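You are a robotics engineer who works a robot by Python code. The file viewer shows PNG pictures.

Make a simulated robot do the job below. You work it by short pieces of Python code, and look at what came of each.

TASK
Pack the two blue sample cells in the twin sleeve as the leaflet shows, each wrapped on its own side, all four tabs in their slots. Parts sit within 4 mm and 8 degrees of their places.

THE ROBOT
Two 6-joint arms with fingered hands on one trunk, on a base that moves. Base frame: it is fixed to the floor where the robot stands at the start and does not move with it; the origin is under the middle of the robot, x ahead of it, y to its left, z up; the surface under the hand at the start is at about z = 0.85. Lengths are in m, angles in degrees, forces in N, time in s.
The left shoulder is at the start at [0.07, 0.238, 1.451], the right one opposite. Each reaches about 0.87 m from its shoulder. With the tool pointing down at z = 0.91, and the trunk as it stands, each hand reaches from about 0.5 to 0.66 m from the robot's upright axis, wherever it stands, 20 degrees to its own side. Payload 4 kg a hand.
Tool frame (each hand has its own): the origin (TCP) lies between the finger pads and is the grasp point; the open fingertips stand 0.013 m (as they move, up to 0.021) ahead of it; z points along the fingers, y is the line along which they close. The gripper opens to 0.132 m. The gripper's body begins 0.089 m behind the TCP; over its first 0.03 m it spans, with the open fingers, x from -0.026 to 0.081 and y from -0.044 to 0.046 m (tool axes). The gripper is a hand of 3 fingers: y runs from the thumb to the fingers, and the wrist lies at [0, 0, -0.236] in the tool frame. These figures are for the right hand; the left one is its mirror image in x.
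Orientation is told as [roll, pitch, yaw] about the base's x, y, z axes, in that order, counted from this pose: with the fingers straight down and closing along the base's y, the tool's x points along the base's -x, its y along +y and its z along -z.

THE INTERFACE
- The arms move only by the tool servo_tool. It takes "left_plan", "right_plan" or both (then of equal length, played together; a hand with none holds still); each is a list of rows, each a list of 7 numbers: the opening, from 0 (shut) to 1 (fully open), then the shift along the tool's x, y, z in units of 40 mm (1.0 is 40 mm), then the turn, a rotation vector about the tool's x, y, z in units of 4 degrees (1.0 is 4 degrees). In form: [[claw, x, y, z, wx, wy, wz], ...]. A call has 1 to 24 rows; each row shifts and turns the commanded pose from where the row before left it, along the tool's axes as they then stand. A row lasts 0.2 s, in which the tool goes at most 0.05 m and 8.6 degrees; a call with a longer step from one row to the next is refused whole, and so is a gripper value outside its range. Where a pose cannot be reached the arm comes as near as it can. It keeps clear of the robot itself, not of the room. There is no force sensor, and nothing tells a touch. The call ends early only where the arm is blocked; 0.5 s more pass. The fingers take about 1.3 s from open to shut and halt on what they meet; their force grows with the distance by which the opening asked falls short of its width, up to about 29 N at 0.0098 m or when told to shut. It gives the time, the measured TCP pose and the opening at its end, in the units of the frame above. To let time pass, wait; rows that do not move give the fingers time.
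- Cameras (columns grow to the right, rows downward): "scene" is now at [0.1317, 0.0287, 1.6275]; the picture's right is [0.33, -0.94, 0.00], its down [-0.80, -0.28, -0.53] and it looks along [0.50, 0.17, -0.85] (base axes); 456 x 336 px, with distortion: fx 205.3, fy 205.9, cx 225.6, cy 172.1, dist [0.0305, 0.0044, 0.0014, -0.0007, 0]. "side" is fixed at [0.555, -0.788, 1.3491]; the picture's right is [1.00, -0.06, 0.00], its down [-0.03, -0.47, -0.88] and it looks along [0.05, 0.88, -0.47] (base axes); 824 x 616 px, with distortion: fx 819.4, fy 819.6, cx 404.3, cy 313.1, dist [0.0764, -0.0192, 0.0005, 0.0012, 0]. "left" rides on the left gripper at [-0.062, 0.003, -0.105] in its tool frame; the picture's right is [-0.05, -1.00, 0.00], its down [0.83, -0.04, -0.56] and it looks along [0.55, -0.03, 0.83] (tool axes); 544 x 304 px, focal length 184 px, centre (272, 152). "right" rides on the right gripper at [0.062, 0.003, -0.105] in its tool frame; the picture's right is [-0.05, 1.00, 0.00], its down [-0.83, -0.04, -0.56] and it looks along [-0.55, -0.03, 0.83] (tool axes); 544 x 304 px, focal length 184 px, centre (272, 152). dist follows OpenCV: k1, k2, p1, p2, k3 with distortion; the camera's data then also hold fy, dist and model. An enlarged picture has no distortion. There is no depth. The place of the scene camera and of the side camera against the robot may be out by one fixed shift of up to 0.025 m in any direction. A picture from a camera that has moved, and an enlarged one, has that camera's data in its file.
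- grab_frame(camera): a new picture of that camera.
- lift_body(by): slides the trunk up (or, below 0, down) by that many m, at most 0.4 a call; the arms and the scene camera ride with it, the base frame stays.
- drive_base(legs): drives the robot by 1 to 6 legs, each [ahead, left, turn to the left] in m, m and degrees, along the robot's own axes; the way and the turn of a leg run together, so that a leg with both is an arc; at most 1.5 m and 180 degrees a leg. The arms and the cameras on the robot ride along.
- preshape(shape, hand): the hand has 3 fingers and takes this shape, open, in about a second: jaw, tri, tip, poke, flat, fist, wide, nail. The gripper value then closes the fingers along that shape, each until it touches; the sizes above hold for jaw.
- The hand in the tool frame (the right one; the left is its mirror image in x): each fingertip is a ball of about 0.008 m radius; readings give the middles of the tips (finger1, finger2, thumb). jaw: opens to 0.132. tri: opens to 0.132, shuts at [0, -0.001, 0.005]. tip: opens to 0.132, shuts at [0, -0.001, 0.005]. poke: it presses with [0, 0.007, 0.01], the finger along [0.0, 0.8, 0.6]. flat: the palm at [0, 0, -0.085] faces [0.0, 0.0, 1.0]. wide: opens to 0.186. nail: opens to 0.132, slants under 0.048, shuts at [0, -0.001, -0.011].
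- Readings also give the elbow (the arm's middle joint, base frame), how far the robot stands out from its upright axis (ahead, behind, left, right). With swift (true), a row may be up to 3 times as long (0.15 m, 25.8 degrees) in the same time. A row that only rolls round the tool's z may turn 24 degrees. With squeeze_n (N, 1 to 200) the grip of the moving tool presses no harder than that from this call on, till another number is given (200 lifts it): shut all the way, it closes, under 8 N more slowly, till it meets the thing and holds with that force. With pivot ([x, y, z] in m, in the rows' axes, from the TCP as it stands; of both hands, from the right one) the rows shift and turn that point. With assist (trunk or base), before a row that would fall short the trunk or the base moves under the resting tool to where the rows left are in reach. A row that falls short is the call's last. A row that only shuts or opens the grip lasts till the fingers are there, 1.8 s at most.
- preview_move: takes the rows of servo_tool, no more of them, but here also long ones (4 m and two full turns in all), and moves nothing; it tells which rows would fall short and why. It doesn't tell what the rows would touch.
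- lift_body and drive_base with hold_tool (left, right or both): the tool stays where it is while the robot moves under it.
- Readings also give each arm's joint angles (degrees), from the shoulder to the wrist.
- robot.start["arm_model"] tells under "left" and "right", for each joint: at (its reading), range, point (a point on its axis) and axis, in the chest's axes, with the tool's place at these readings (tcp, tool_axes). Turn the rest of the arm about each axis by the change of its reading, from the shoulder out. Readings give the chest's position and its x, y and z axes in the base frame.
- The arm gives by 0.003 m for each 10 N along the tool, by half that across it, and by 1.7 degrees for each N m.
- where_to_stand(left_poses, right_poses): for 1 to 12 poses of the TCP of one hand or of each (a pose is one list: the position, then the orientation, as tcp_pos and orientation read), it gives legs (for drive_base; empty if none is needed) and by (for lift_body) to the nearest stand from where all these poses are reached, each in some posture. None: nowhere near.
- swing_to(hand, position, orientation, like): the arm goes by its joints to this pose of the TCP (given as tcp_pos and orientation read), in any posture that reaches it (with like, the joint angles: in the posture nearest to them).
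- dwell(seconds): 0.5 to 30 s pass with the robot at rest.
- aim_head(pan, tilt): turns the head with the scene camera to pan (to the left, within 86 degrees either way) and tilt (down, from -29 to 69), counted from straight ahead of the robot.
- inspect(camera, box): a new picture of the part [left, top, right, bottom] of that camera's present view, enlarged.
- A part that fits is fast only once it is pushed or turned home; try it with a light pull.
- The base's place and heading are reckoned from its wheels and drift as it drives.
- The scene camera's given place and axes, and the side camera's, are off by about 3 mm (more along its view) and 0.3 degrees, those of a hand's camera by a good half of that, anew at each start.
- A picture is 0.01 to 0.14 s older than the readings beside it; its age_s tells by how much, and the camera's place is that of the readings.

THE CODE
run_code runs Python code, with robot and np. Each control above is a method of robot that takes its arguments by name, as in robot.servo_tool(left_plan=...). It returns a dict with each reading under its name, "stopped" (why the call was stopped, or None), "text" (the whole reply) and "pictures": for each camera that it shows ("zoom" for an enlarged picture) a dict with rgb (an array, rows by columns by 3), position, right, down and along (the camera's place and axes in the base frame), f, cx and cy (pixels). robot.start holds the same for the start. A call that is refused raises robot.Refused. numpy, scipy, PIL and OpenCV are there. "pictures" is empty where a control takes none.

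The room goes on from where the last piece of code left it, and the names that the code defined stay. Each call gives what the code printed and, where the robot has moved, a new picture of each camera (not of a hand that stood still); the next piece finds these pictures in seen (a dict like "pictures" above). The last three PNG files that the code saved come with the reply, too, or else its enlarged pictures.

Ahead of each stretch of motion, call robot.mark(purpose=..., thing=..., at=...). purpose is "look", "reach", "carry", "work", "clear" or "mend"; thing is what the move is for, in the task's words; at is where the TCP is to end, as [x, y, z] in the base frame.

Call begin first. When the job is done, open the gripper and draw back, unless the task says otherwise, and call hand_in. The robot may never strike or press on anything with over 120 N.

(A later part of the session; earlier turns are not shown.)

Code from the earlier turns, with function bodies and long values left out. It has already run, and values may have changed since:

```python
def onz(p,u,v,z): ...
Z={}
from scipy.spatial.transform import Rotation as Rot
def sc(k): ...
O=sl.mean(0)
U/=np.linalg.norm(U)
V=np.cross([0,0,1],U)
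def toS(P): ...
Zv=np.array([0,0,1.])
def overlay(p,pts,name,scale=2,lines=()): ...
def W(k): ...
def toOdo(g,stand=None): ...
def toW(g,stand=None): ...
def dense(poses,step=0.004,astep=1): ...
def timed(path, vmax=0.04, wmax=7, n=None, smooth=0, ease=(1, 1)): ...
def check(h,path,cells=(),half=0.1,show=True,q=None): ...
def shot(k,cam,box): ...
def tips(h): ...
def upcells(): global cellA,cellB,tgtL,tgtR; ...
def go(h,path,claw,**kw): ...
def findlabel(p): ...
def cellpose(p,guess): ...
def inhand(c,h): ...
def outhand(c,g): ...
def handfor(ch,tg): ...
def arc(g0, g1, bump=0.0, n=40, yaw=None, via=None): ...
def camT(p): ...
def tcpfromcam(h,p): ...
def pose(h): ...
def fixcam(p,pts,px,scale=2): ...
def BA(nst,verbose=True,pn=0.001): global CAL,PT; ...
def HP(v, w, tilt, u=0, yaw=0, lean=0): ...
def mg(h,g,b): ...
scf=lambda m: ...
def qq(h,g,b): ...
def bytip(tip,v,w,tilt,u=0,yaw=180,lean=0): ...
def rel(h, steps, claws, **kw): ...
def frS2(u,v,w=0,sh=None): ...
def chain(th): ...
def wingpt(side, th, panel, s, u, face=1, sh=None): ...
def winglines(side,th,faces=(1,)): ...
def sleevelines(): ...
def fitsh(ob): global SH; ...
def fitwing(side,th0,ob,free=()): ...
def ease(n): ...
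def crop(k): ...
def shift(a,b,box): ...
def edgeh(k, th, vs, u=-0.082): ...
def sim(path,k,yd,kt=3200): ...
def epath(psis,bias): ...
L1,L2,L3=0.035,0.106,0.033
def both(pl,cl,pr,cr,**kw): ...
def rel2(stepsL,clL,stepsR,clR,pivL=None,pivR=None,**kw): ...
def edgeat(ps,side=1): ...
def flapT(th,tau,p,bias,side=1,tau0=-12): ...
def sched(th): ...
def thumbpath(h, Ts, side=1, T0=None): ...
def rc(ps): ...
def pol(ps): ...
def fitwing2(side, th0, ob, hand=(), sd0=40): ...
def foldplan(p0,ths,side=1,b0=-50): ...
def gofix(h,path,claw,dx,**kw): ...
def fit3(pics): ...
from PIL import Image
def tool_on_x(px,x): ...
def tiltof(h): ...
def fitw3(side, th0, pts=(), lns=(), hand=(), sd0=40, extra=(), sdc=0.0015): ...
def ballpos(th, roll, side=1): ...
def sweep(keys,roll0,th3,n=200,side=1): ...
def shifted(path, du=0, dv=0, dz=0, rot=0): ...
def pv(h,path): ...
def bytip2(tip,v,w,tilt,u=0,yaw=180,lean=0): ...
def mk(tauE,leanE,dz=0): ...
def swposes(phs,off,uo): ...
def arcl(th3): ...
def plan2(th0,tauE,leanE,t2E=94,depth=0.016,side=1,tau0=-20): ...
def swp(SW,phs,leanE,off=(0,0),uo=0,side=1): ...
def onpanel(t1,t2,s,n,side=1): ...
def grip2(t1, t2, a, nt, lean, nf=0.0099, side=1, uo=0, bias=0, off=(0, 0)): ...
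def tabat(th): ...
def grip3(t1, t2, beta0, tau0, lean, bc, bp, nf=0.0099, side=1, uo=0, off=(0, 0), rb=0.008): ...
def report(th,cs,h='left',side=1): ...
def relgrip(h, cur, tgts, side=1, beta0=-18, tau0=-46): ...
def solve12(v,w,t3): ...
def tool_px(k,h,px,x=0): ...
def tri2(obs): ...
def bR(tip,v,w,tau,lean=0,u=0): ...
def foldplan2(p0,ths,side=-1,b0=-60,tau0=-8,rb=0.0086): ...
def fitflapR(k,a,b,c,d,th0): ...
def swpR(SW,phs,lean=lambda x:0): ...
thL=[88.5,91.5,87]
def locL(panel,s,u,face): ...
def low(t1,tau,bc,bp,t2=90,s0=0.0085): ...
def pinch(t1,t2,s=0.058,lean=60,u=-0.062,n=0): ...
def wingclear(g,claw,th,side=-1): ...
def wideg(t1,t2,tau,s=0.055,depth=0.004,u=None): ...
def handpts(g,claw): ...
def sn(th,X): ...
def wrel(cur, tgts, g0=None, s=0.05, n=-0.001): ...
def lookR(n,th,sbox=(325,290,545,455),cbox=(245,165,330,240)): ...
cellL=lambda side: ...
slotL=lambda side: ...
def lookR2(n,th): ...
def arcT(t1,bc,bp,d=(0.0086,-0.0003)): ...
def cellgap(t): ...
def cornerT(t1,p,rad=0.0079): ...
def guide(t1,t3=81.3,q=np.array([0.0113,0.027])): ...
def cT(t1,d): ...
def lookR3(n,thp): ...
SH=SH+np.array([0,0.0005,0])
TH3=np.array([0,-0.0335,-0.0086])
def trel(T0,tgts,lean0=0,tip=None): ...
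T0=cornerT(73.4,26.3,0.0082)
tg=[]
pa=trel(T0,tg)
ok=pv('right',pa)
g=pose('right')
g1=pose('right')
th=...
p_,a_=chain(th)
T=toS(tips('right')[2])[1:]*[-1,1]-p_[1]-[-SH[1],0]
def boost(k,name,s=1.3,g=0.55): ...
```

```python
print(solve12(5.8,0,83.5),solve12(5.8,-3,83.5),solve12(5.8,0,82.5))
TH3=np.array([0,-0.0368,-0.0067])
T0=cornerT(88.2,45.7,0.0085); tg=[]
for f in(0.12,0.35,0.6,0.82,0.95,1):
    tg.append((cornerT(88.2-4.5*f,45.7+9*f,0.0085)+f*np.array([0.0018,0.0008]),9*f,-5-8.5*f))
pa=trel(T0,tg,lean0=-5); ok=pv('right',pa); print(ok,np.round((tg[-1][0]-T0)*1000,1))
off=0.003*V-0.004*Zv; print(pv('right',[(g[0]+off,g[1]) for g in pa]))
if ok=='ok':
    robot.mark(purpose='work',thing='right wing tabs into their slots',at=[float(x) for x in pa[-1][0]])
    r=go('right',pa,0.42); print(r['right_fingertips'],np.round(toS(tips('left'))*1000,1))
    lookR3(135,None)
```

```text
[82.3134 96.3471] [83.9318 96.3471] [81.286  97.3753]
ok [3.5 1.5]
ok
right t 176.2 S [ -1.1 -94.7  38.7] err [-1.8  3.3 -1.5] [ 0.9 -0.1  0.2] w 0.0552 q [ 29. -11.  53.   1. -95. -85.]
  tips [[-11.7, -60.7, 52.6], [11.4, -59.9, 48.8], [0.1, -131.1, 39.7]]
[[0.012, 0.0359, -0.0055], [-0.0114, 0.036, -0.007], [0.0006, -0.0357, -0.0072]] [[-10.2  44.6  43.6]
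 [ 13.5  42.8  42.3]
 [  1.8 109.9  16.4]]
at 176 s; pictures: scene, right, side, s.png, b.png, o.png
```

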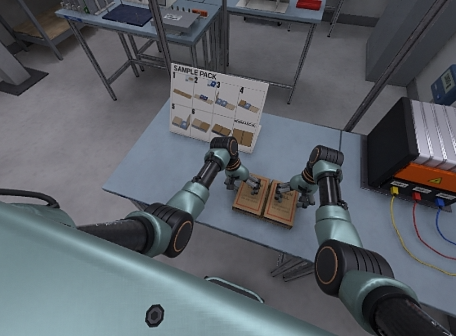

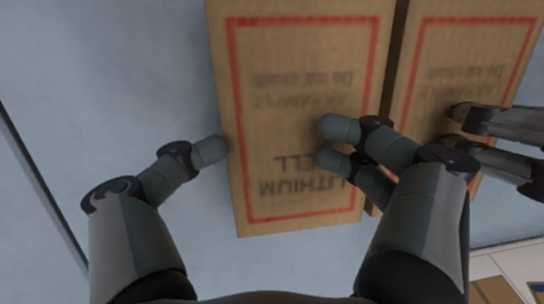

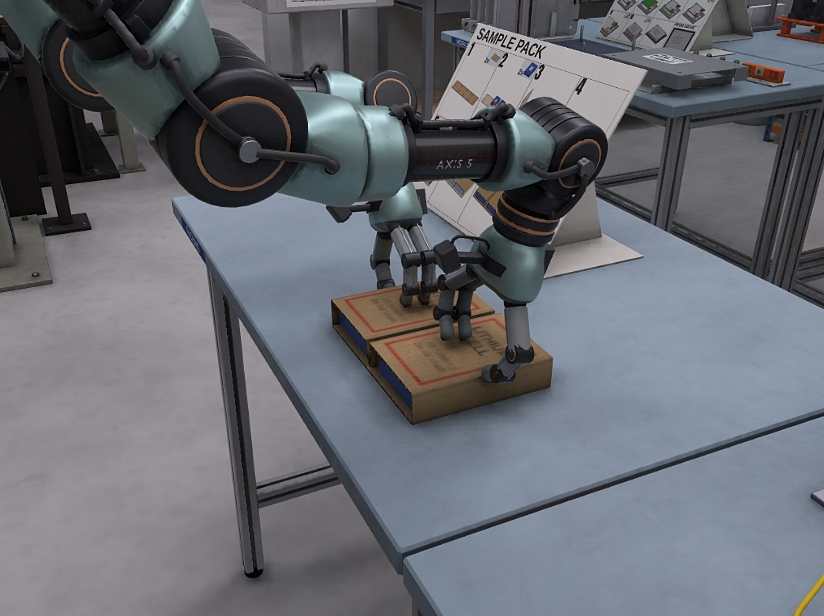

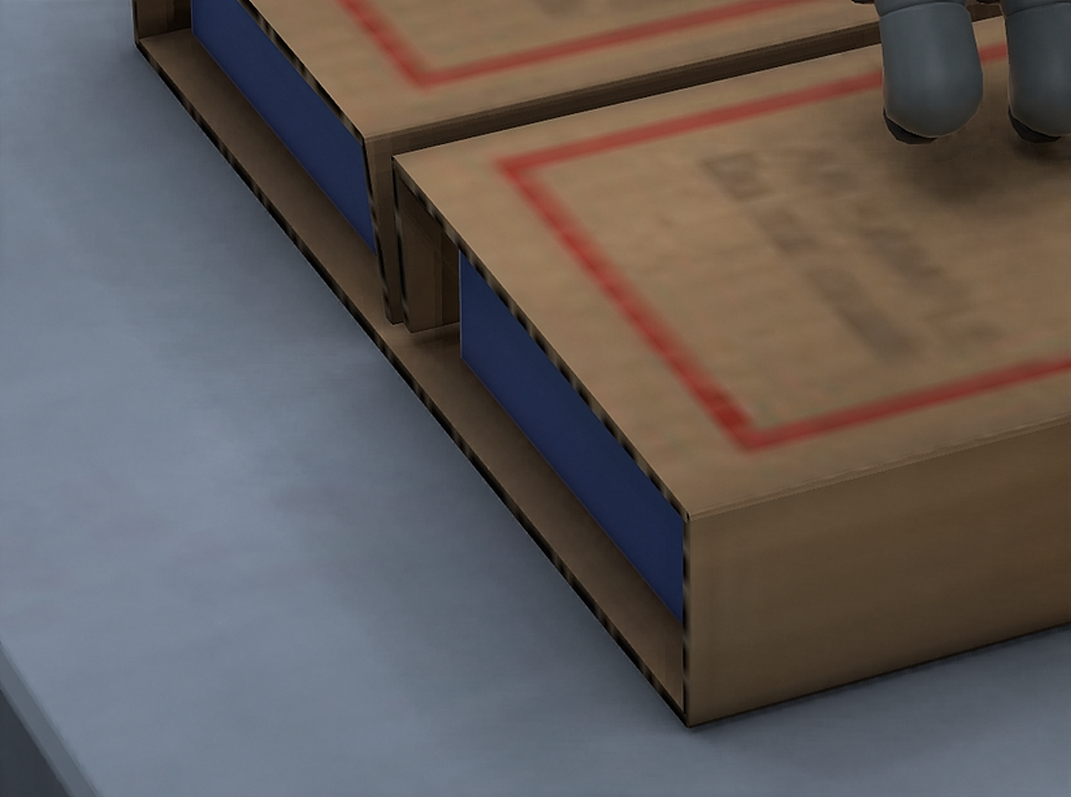

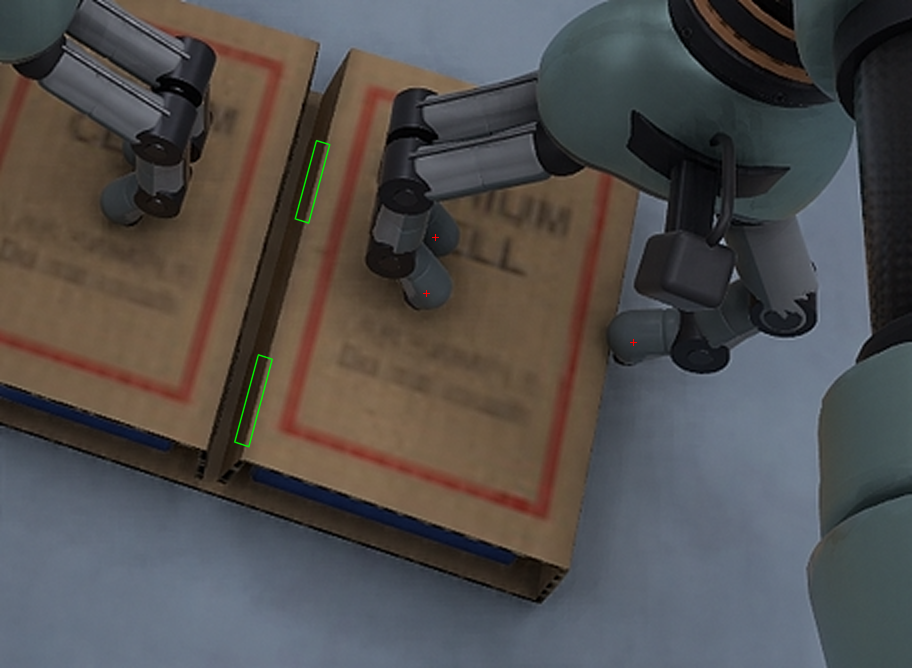

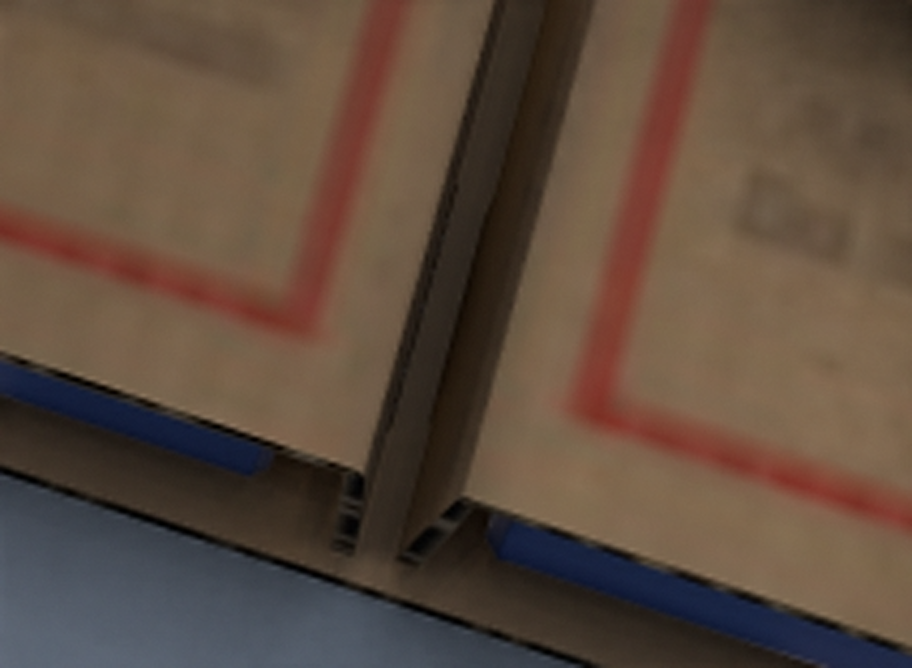

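```python
g=pose('right')
robot.mark(purpose='work',thing='right wing tabs into their slots',at=[float(x) for x in g[0]-0.0045*V])
T=toS(tips('right')[2])
r=rel('right',[(0,-1.0,0,-0.2),(0,-2.8,-0.1,-0.6),(0,-4.1,-0.2,-0.9),(0,-4.5,-0.2,-1.0)],0.42,piv=T)
g1=pose('right'); print(np.round((toS(toW(g1)[0])-toS(toW(g)[0]))*1000,1),np.round(np.degrees(Rot.from_matrix(g1[1]@g[1].T).as_rotvec())@U,2),np.round(toS(tips('left'))*1000,1))
lookR3(136,None)
```

```text
right t 177.3 w 0.0552 [[0.012, 0.0359, -0.0055], [-0.0114, 0.036, -0.007], [0.0005, -0.0368, -0.0067]] q [ 29. -11.  53.   0. -95. -85.]
  tips [[-12.1, -64.9, 48.6], [11.0, -64.1, 44.7], [-0.3, -136.5, 35.9]]
[-0.4 -4.4 -3.6] -0.81 [[-10.1  44.6  44. ]
 [ 13.6  42.9  42.8]
 [  1.9 109.9  16.8]]
at 177 s; pictures: scene, right, side, s.png, b.png, o.png
```

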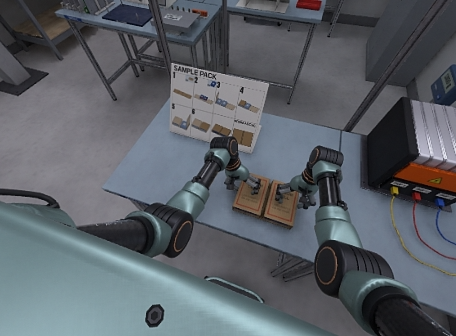

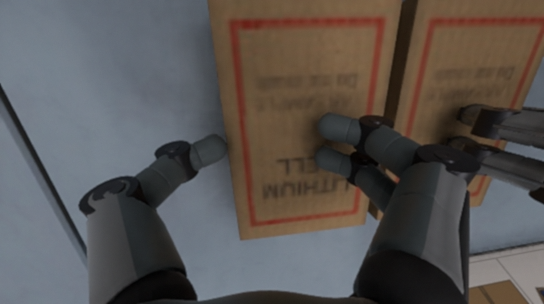

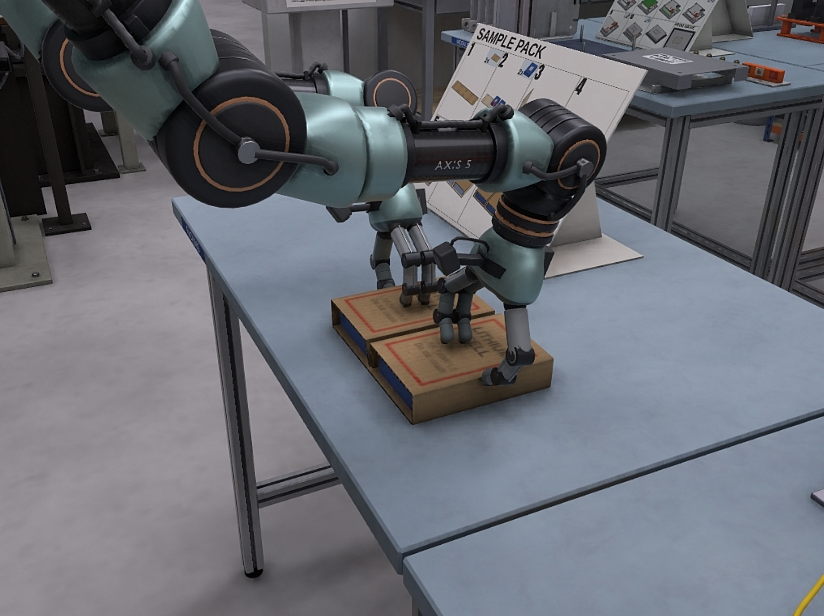

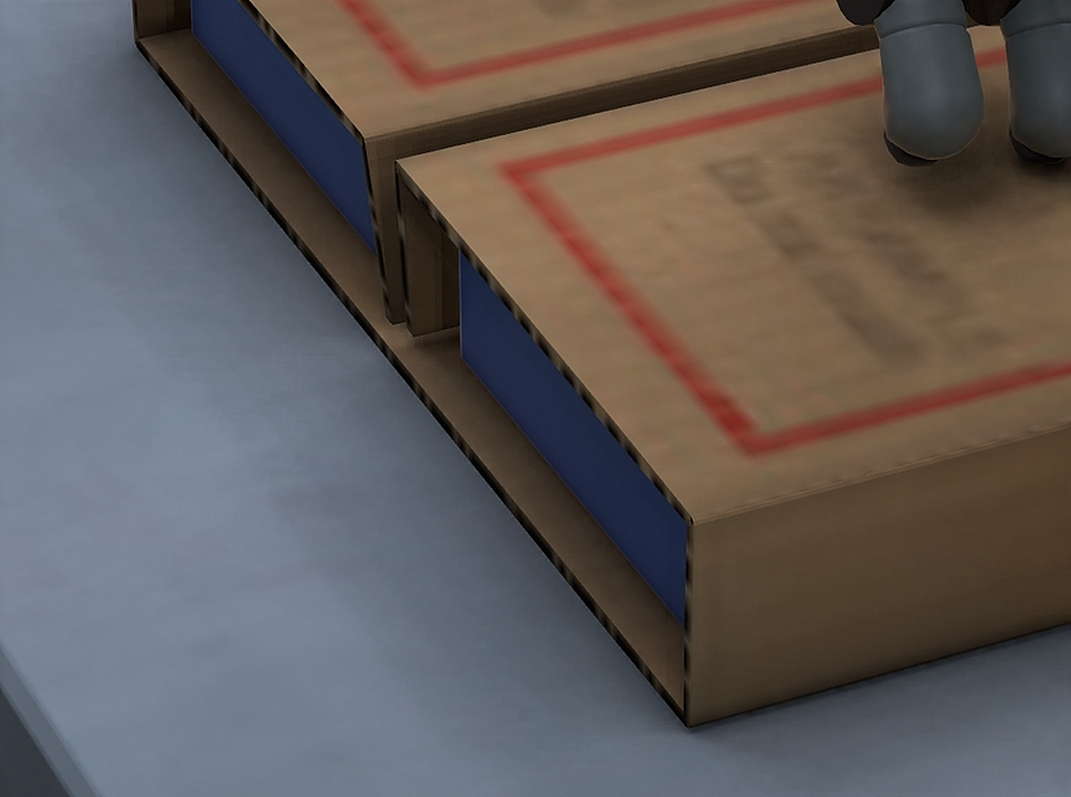

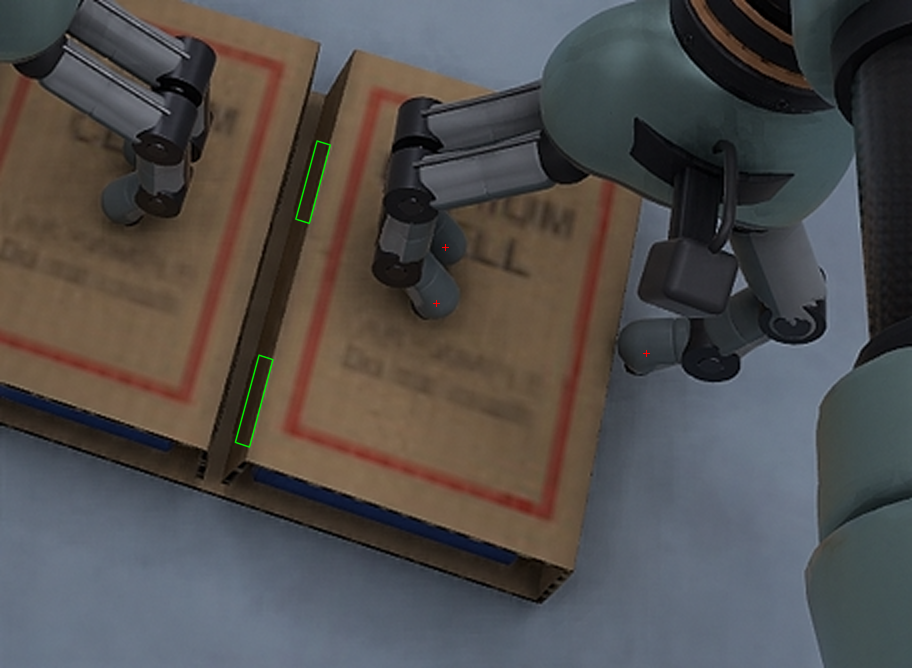

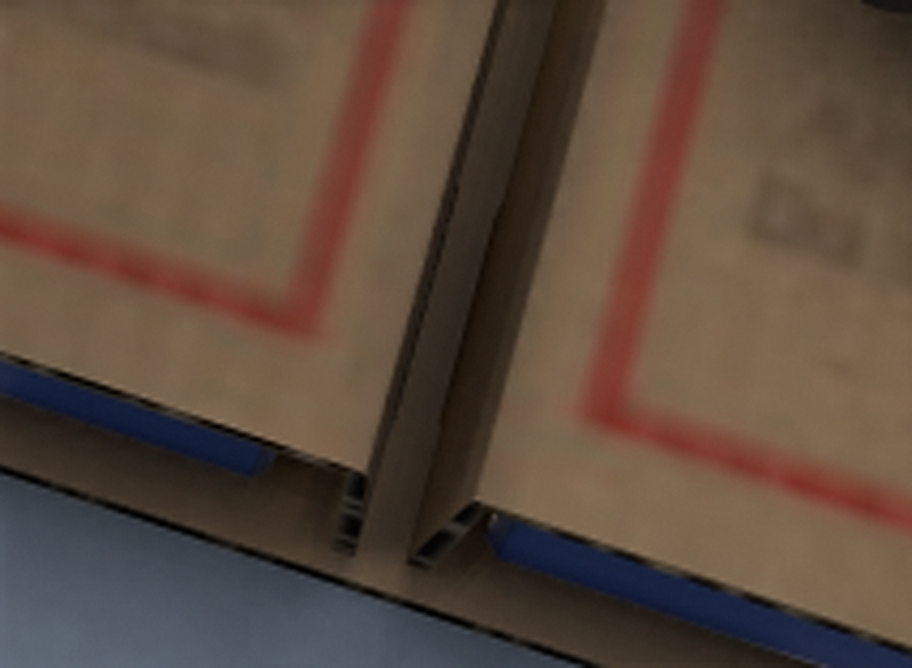

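```python
th,cs=fitw3(-1,np.array([86,92,83.5]),[('sc136',(3,0,0.082,-1),(355,50)),('sc136',(2,0,-0.082,-1),(573,571)),
   ('scz136',(3,L3,-0.079,-1),(408,559)),('scz136',(3,0,-0.082,-1),(477,500)),
   ('side136',(2,0,-0.082,-1),(694,524)),('side136',(2,L2,-0.082,-1),(396,162)),('side136',(3,L3,-0.079,1),(414,336))],sd0=[20,20,10])
print([sn(th,X) for X in tips('right')])
p_,a_=chain(th); T=toS(tips('right')[2])[1:]*[-1,1]-p_[1]-[-SH[1],0]; print('thumb rel C2',np.round(T*1000,1),np.round(np.degrees(np.arctan2(T[1],T[0])),1))
# compare with the latched left flap in the same picture
def vS(k,px,w): return np.round(toS(onz(W(k),px[0]/sc(k),px[1]/sc(k),O[2]+w))*1000-[SH[0]*1000,SH[1]*1000,0],1)
print('left flap foot',vS('scz136',(352,555),0.0005),'right flap foot',vS('scz136',(408,559),0.0033))
overlay(W('scz136'),[],'o.png',2,winglines(-1,th,(-1,))+slotL(-1)+winglines(1,thL,(-1,)))
shot('scz137','scene',[262,186,274,200]); boost('scz137','b.png',2)
shot('r137','right',[180,100,300,200]); boost('r137','s.png',1.5,0.8)
```

```text
th [86.8 91.8 83.8] sd [0.2 0.2 0.4] rms 1.71 chain [[112.0, -1.5], [114.0, 33.4], [8.0, 36.2], [3.6, 3.4]] tab [3.2 0.5] cam [0. 0. 0.] [1.5 1.5 1.5]
  res [ 1.1  0.5  1.5  0.3 -0.5  3.5  1.5  2.8 -2.  -4.5  1.  -2.  -1.4 -1.1]
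[array([62.3, 13.5]), array([63. ,  9.6]), array([-9.6,  2.7])]
thumb rel C2 [9.7 2.5] 14.5
left flap foot [-78.9   4.6   0.5] right flap foot [-78.2  -1.7   3.3]
at 177 s; pictures: o.png, b.png, s.png
```

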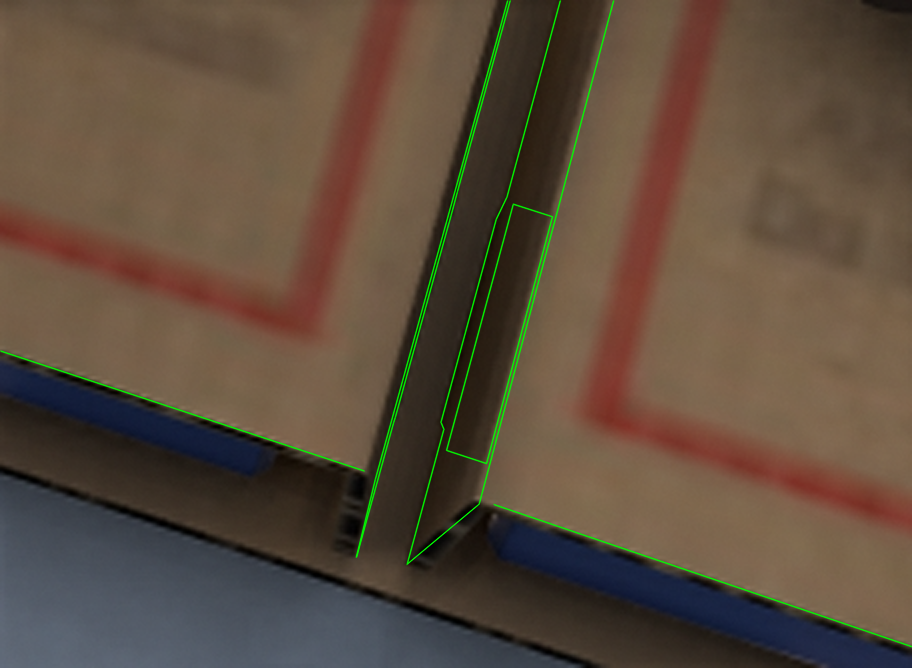

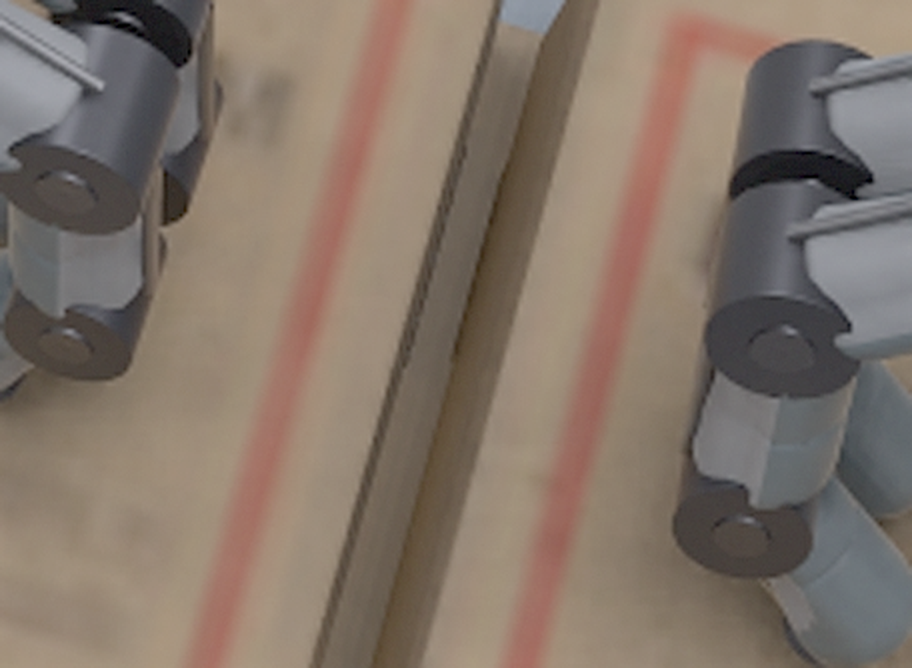

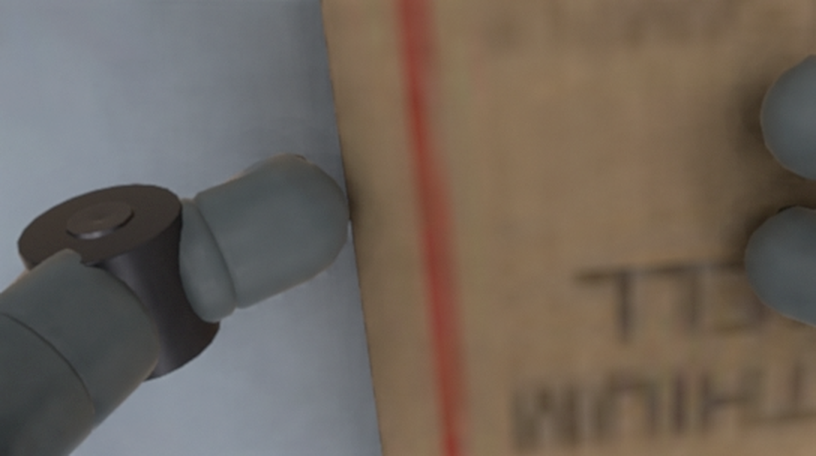

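```python
g=pose('right')
robot.mark(purpose='work',thing='right wing tabs into their slots',at=[float(x) for x in g[0]-0.003*V])
r=rel('right',[(0,-0.9,0.3,0),(0,-2.3,0.4,0),(0,-3.1,0.3,0)],0.42)
g1=pose('right'); print(np.round((toS(toW(g1)[0])-toS(toW(g)[0]))*1000,1),np.round(np.degrees(Rot.from_matrix(g1[1]@g[1].T).as_rotvec())@U,2))
lookR3(138,None); boost('scz138','o.png',2,0.7); shot('r138','right',[180,100,300,200]); boost('r138','b.png',1.2,0.8)
```

```text
right t 178.0 w 0.0552 [[0.012, 0.0359, -0.0055], [-0.0114, 0.036, -0.007], [0.0005, -0.0368, -0.0067]] q [ 29. -11.  53.   1. -95. -85.]
  tips [[-11.3, -66.3, 50.4], [11.8, -65.5, 46.5], [0.3, -137.8, 37.6]]
[ 0.7 -1.3  1.7] 0.17
at 178 s; pictures: scene, side, s.png, o.png, b.png
```

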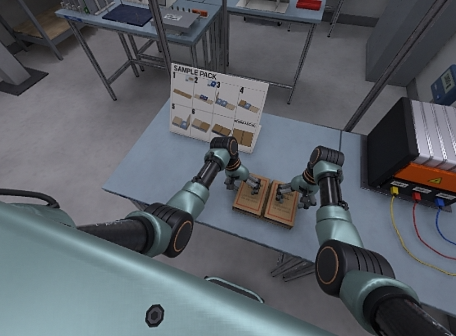

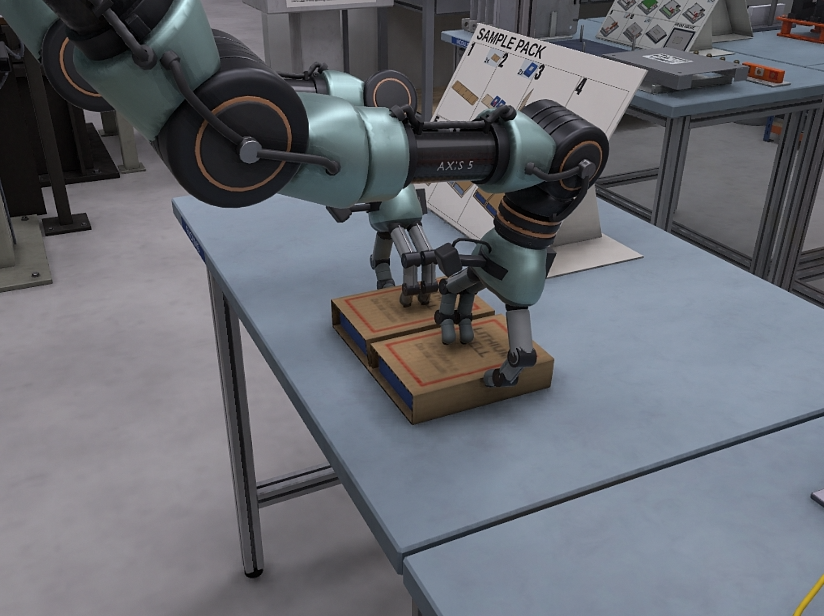

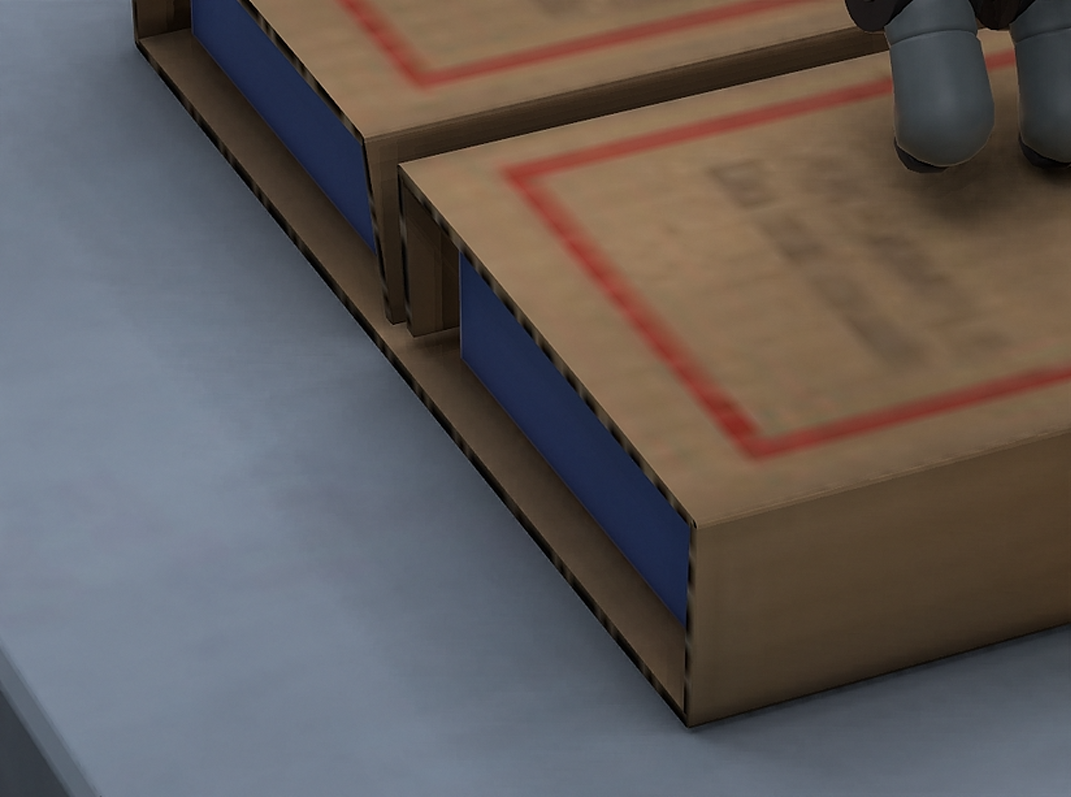

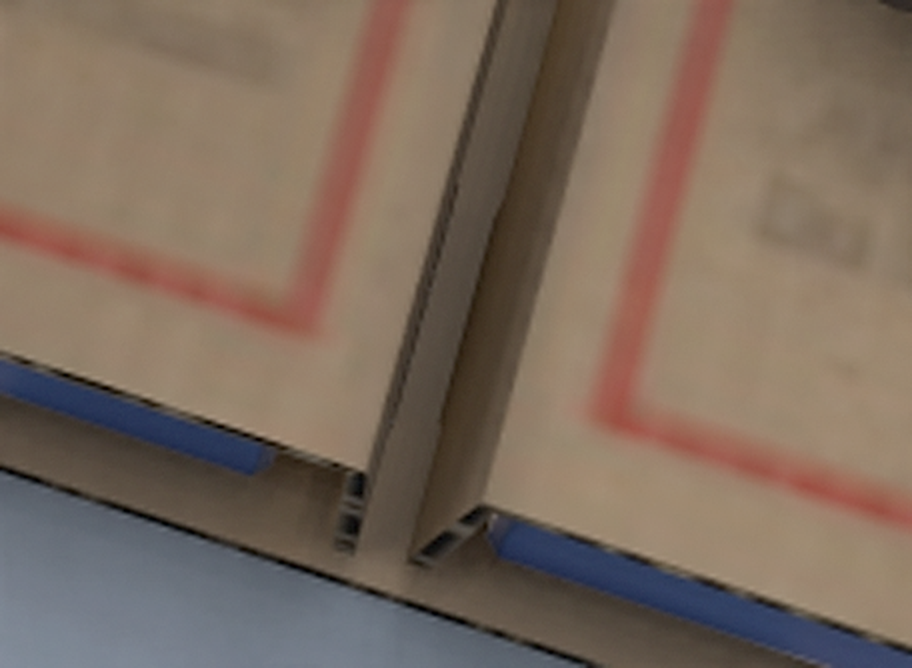

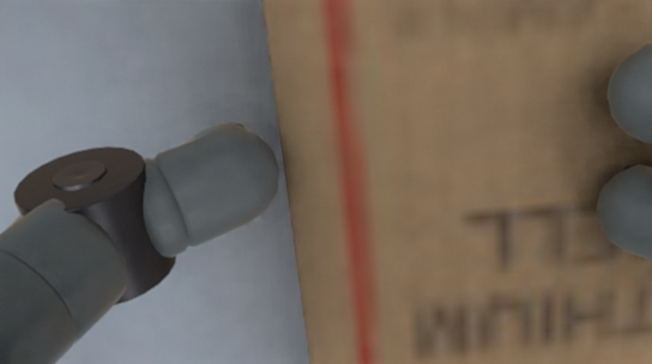

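```python
g=pose('right'); T=toS(tips('right')[2])
robot.mark(purpose='work',thing='right wing tabs into their slots',at=[float(x) for x in g[0]+0.0015*Zv])
r=rel('right',[(0,0,-0.2,1.0),(0,0,-0.5,2.4),(0,0,-0.6,3.2)],0.42,piv=T)
g1=pose('right'); print(np.round((toS(toW(g1)[0])-toS(toW(g)[0]))*1000,1),np.round(np.degrees(Rot.from_matrix(g1[1]@g[1].T).as_rotvec())@U,2))
lookR3(139,None); boost('scz139','o.png',2,0.7); shot('r139','right',[180,100,300,200]); boost('r139','b.png',1.2,0.8)
```

```text
right t 179.1 w 0.0558 [[0.012, 0.0359, -0.0055], [-0.0117, 0.036, -0.0059], [0.0005, -0.0368, -0.0067]] q [ 28. -10.  54.   4. -95. -86.]
  tips [[-12.6, -67.5, 51.0], [10.6, -66.2, 46.0], [-0.8, -138.3, 34.6]]
[-1.2 -0.5 -1.1] 2.84
at 179 s; pictures: scene, right, side, s.png, o.png, b.png
```

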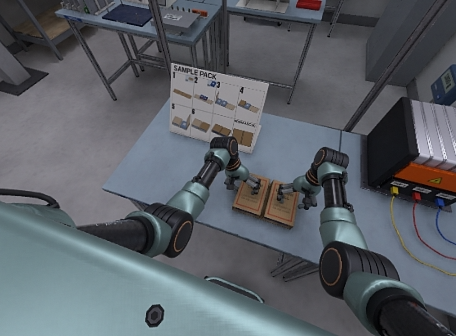

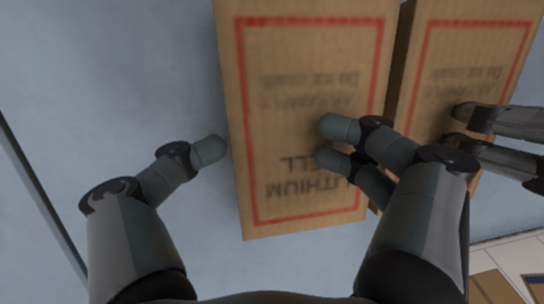

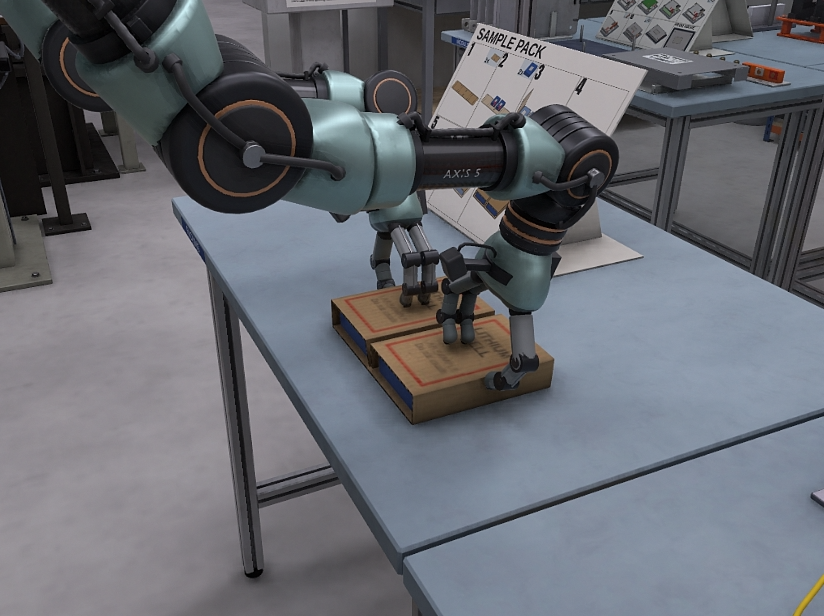

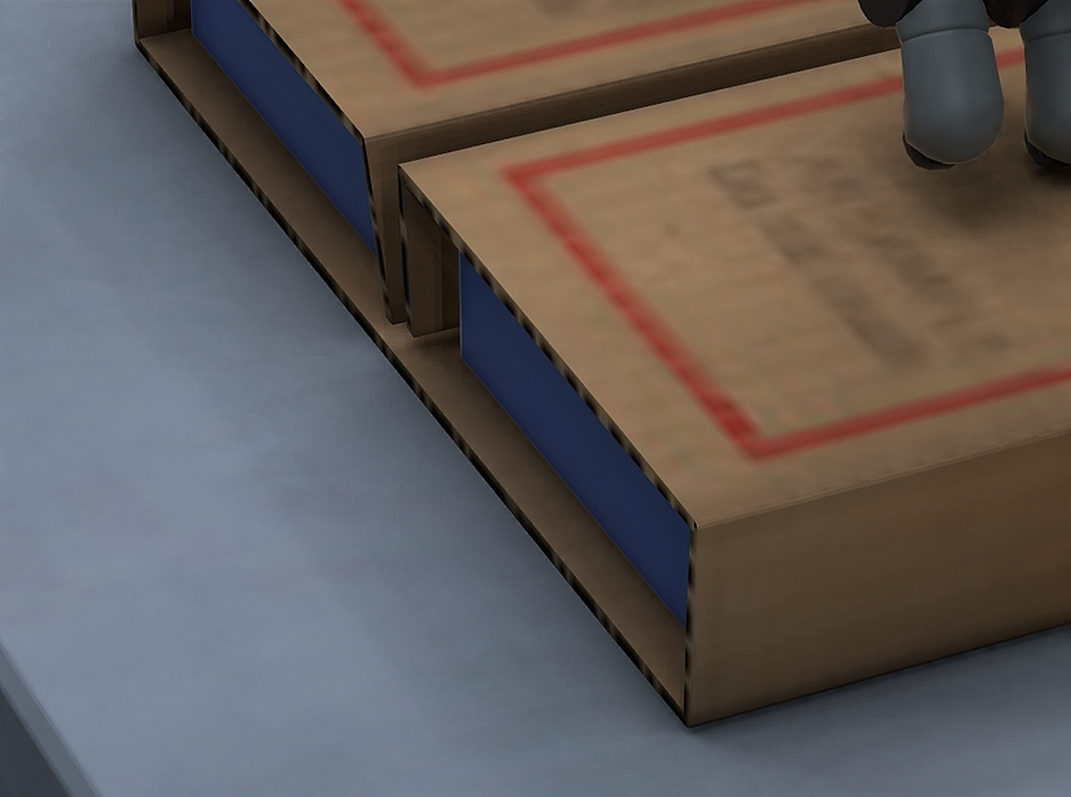

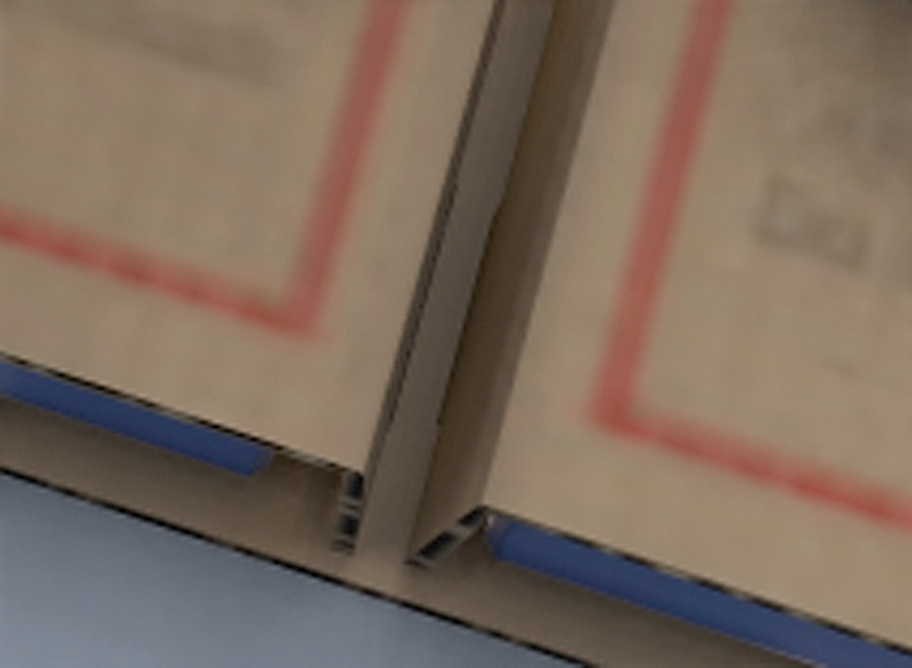

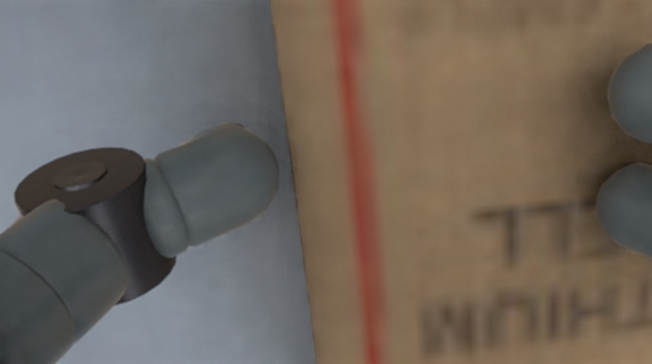

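```python
g=pose('right'); T=toS(tips('right')[2])
robot.mark(purpose='work',thing='right wing tabs into their slots',at=[float(x) for x in g[0]+0.0025*Zv])
r=rel('right',[(0,0.3,0.3,0.8),(0,0.6,0.6,1.9),(0,0.7,0.8,2.5)],0.42,piv=T)
g1=pose('right'); print(np.round((toS(toW(g1)[0])-toS(toW(g)[0]))*1000,1),np.round(np.degrees(Rot.from_matrix(g1[1]@g[1].T).as_rotvec())@U,2))
lookR3(140,None); boost('scz140','o.png',2,0.7); shot('r140','right',[180,100,300,200]); boost('r140','b.png',1.2,0.8)
```

```text
right t 180.2 w 0.0555 [[0.012, 0.0359, -0.0055], [-0.0118, 0.0362, -0.006], [0.0005, -0.0368, -0.0067]] q [ 28.  -9.  54.   7. -95. -87.]
  tips [[-13.4, -69.3, 56.2], [9.9, -67.6, 51.4], [-1.5, -139.3, 36.9]]
[-0.7 -1.1  3.8] 2.35
at 180 s; pictures: scene, side, s.png, o.png, b.png
```

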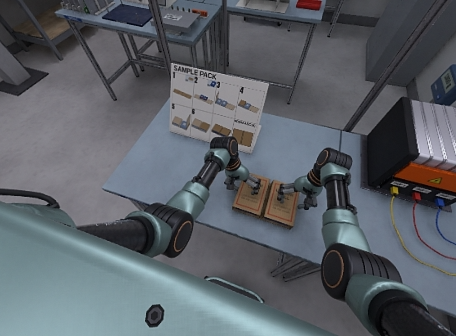

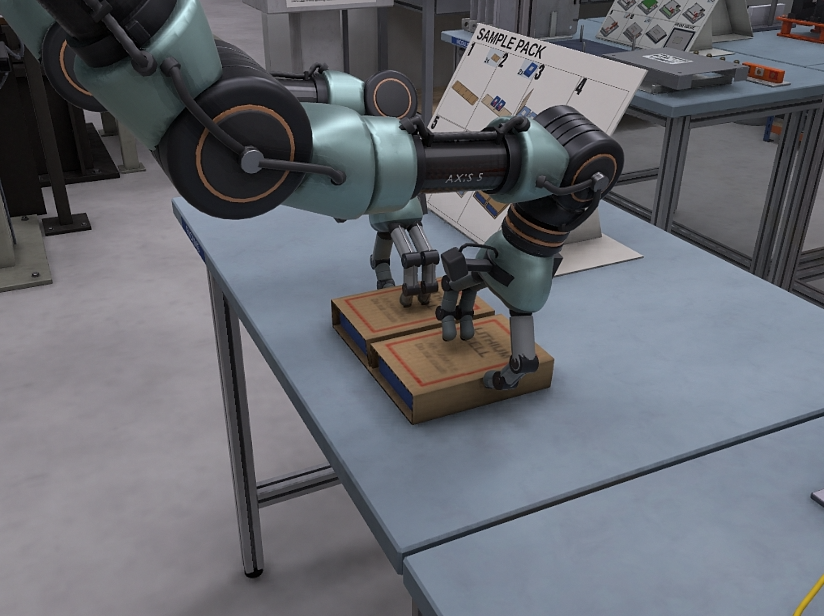

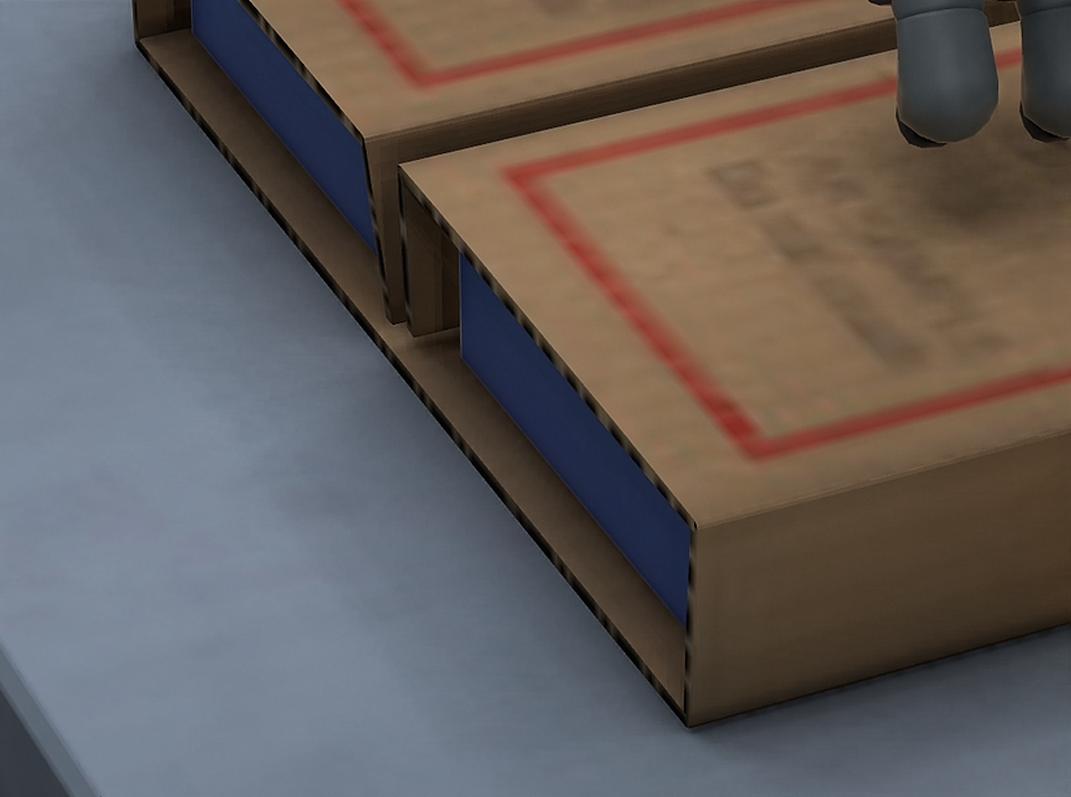

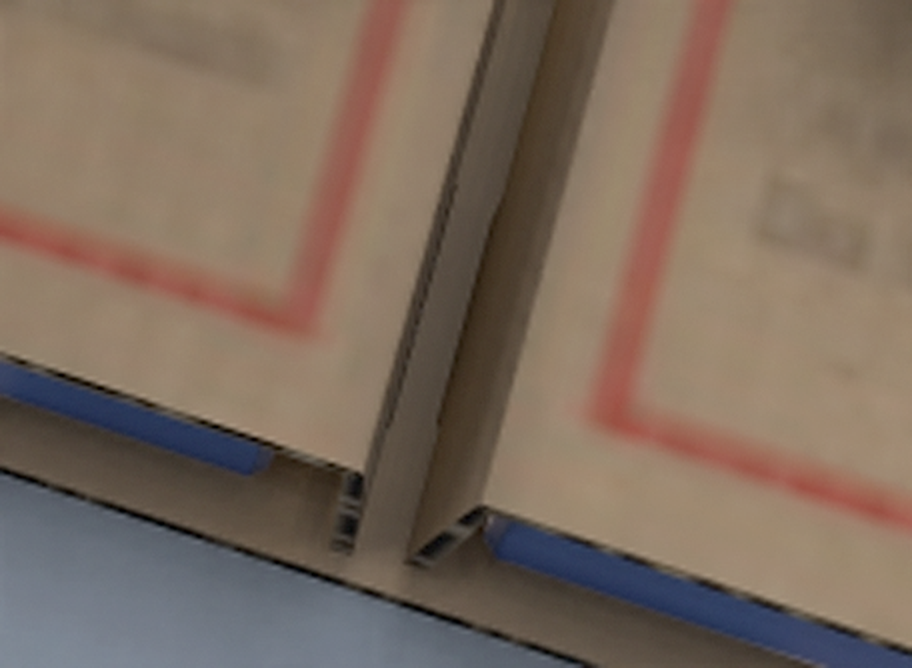

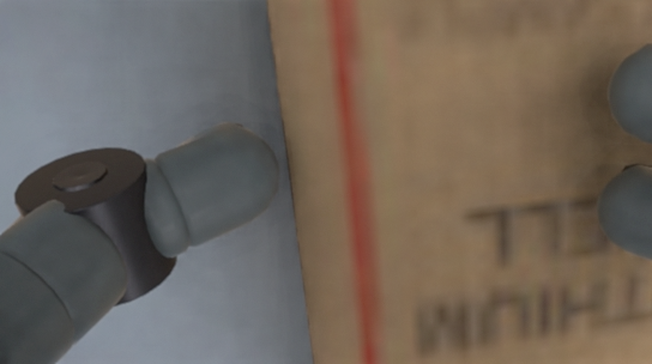

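```python
g=pose('right'); T=toS(tips('right')[2])
robot.mark(purpose='work',thing='right wing tabs into their slots',at=[float(x) for x in g[0]+0.006*V-0.004*Zv])
r=rel('right',[(0.3,0.8,-2.5,-0.7),(0.6,1.6,-4.8,-1.3),(0.8,3,-5.5,-1.5),(0.8,6,-5.5,-1.5),(0.8,8.4,-5.5,-1.5),(0.8,9.3,-5.5,-1.5)],0.42,piv=T)
g1=pose('right'); print(np.round((toS(toW(g1)[0])-toS(toW(g)[0]))*1000,1),np.round(np.degrees(Rot.from_matrix(g1[1]@g[1].T).as_rotvec())@U,2))
lookR3(141,None); boost('scz141','o.png',2,0.7); shot('r141','right',[180,100,300,200]); boost('r141','b.png',1.2,0.8)
```

```text
right t 181.9 w 0.0554 [[0.012, 0.0359, -0.0055], [-0.0109, 0.0348, -0.0062], [0.0002, -0.0391, -0.0068]] q [ 29. -10.  52.   5. -94. -86.]
  tips [[-9.3, -60.8, 50.1], [13.1, -60.8, 45.4], [2.7, -133.5, 31.8]]
[ 4.   8.1 -5.4] -1.23
at 182 s; pictures: scene, right, side, s.png, o.png, b.png
```

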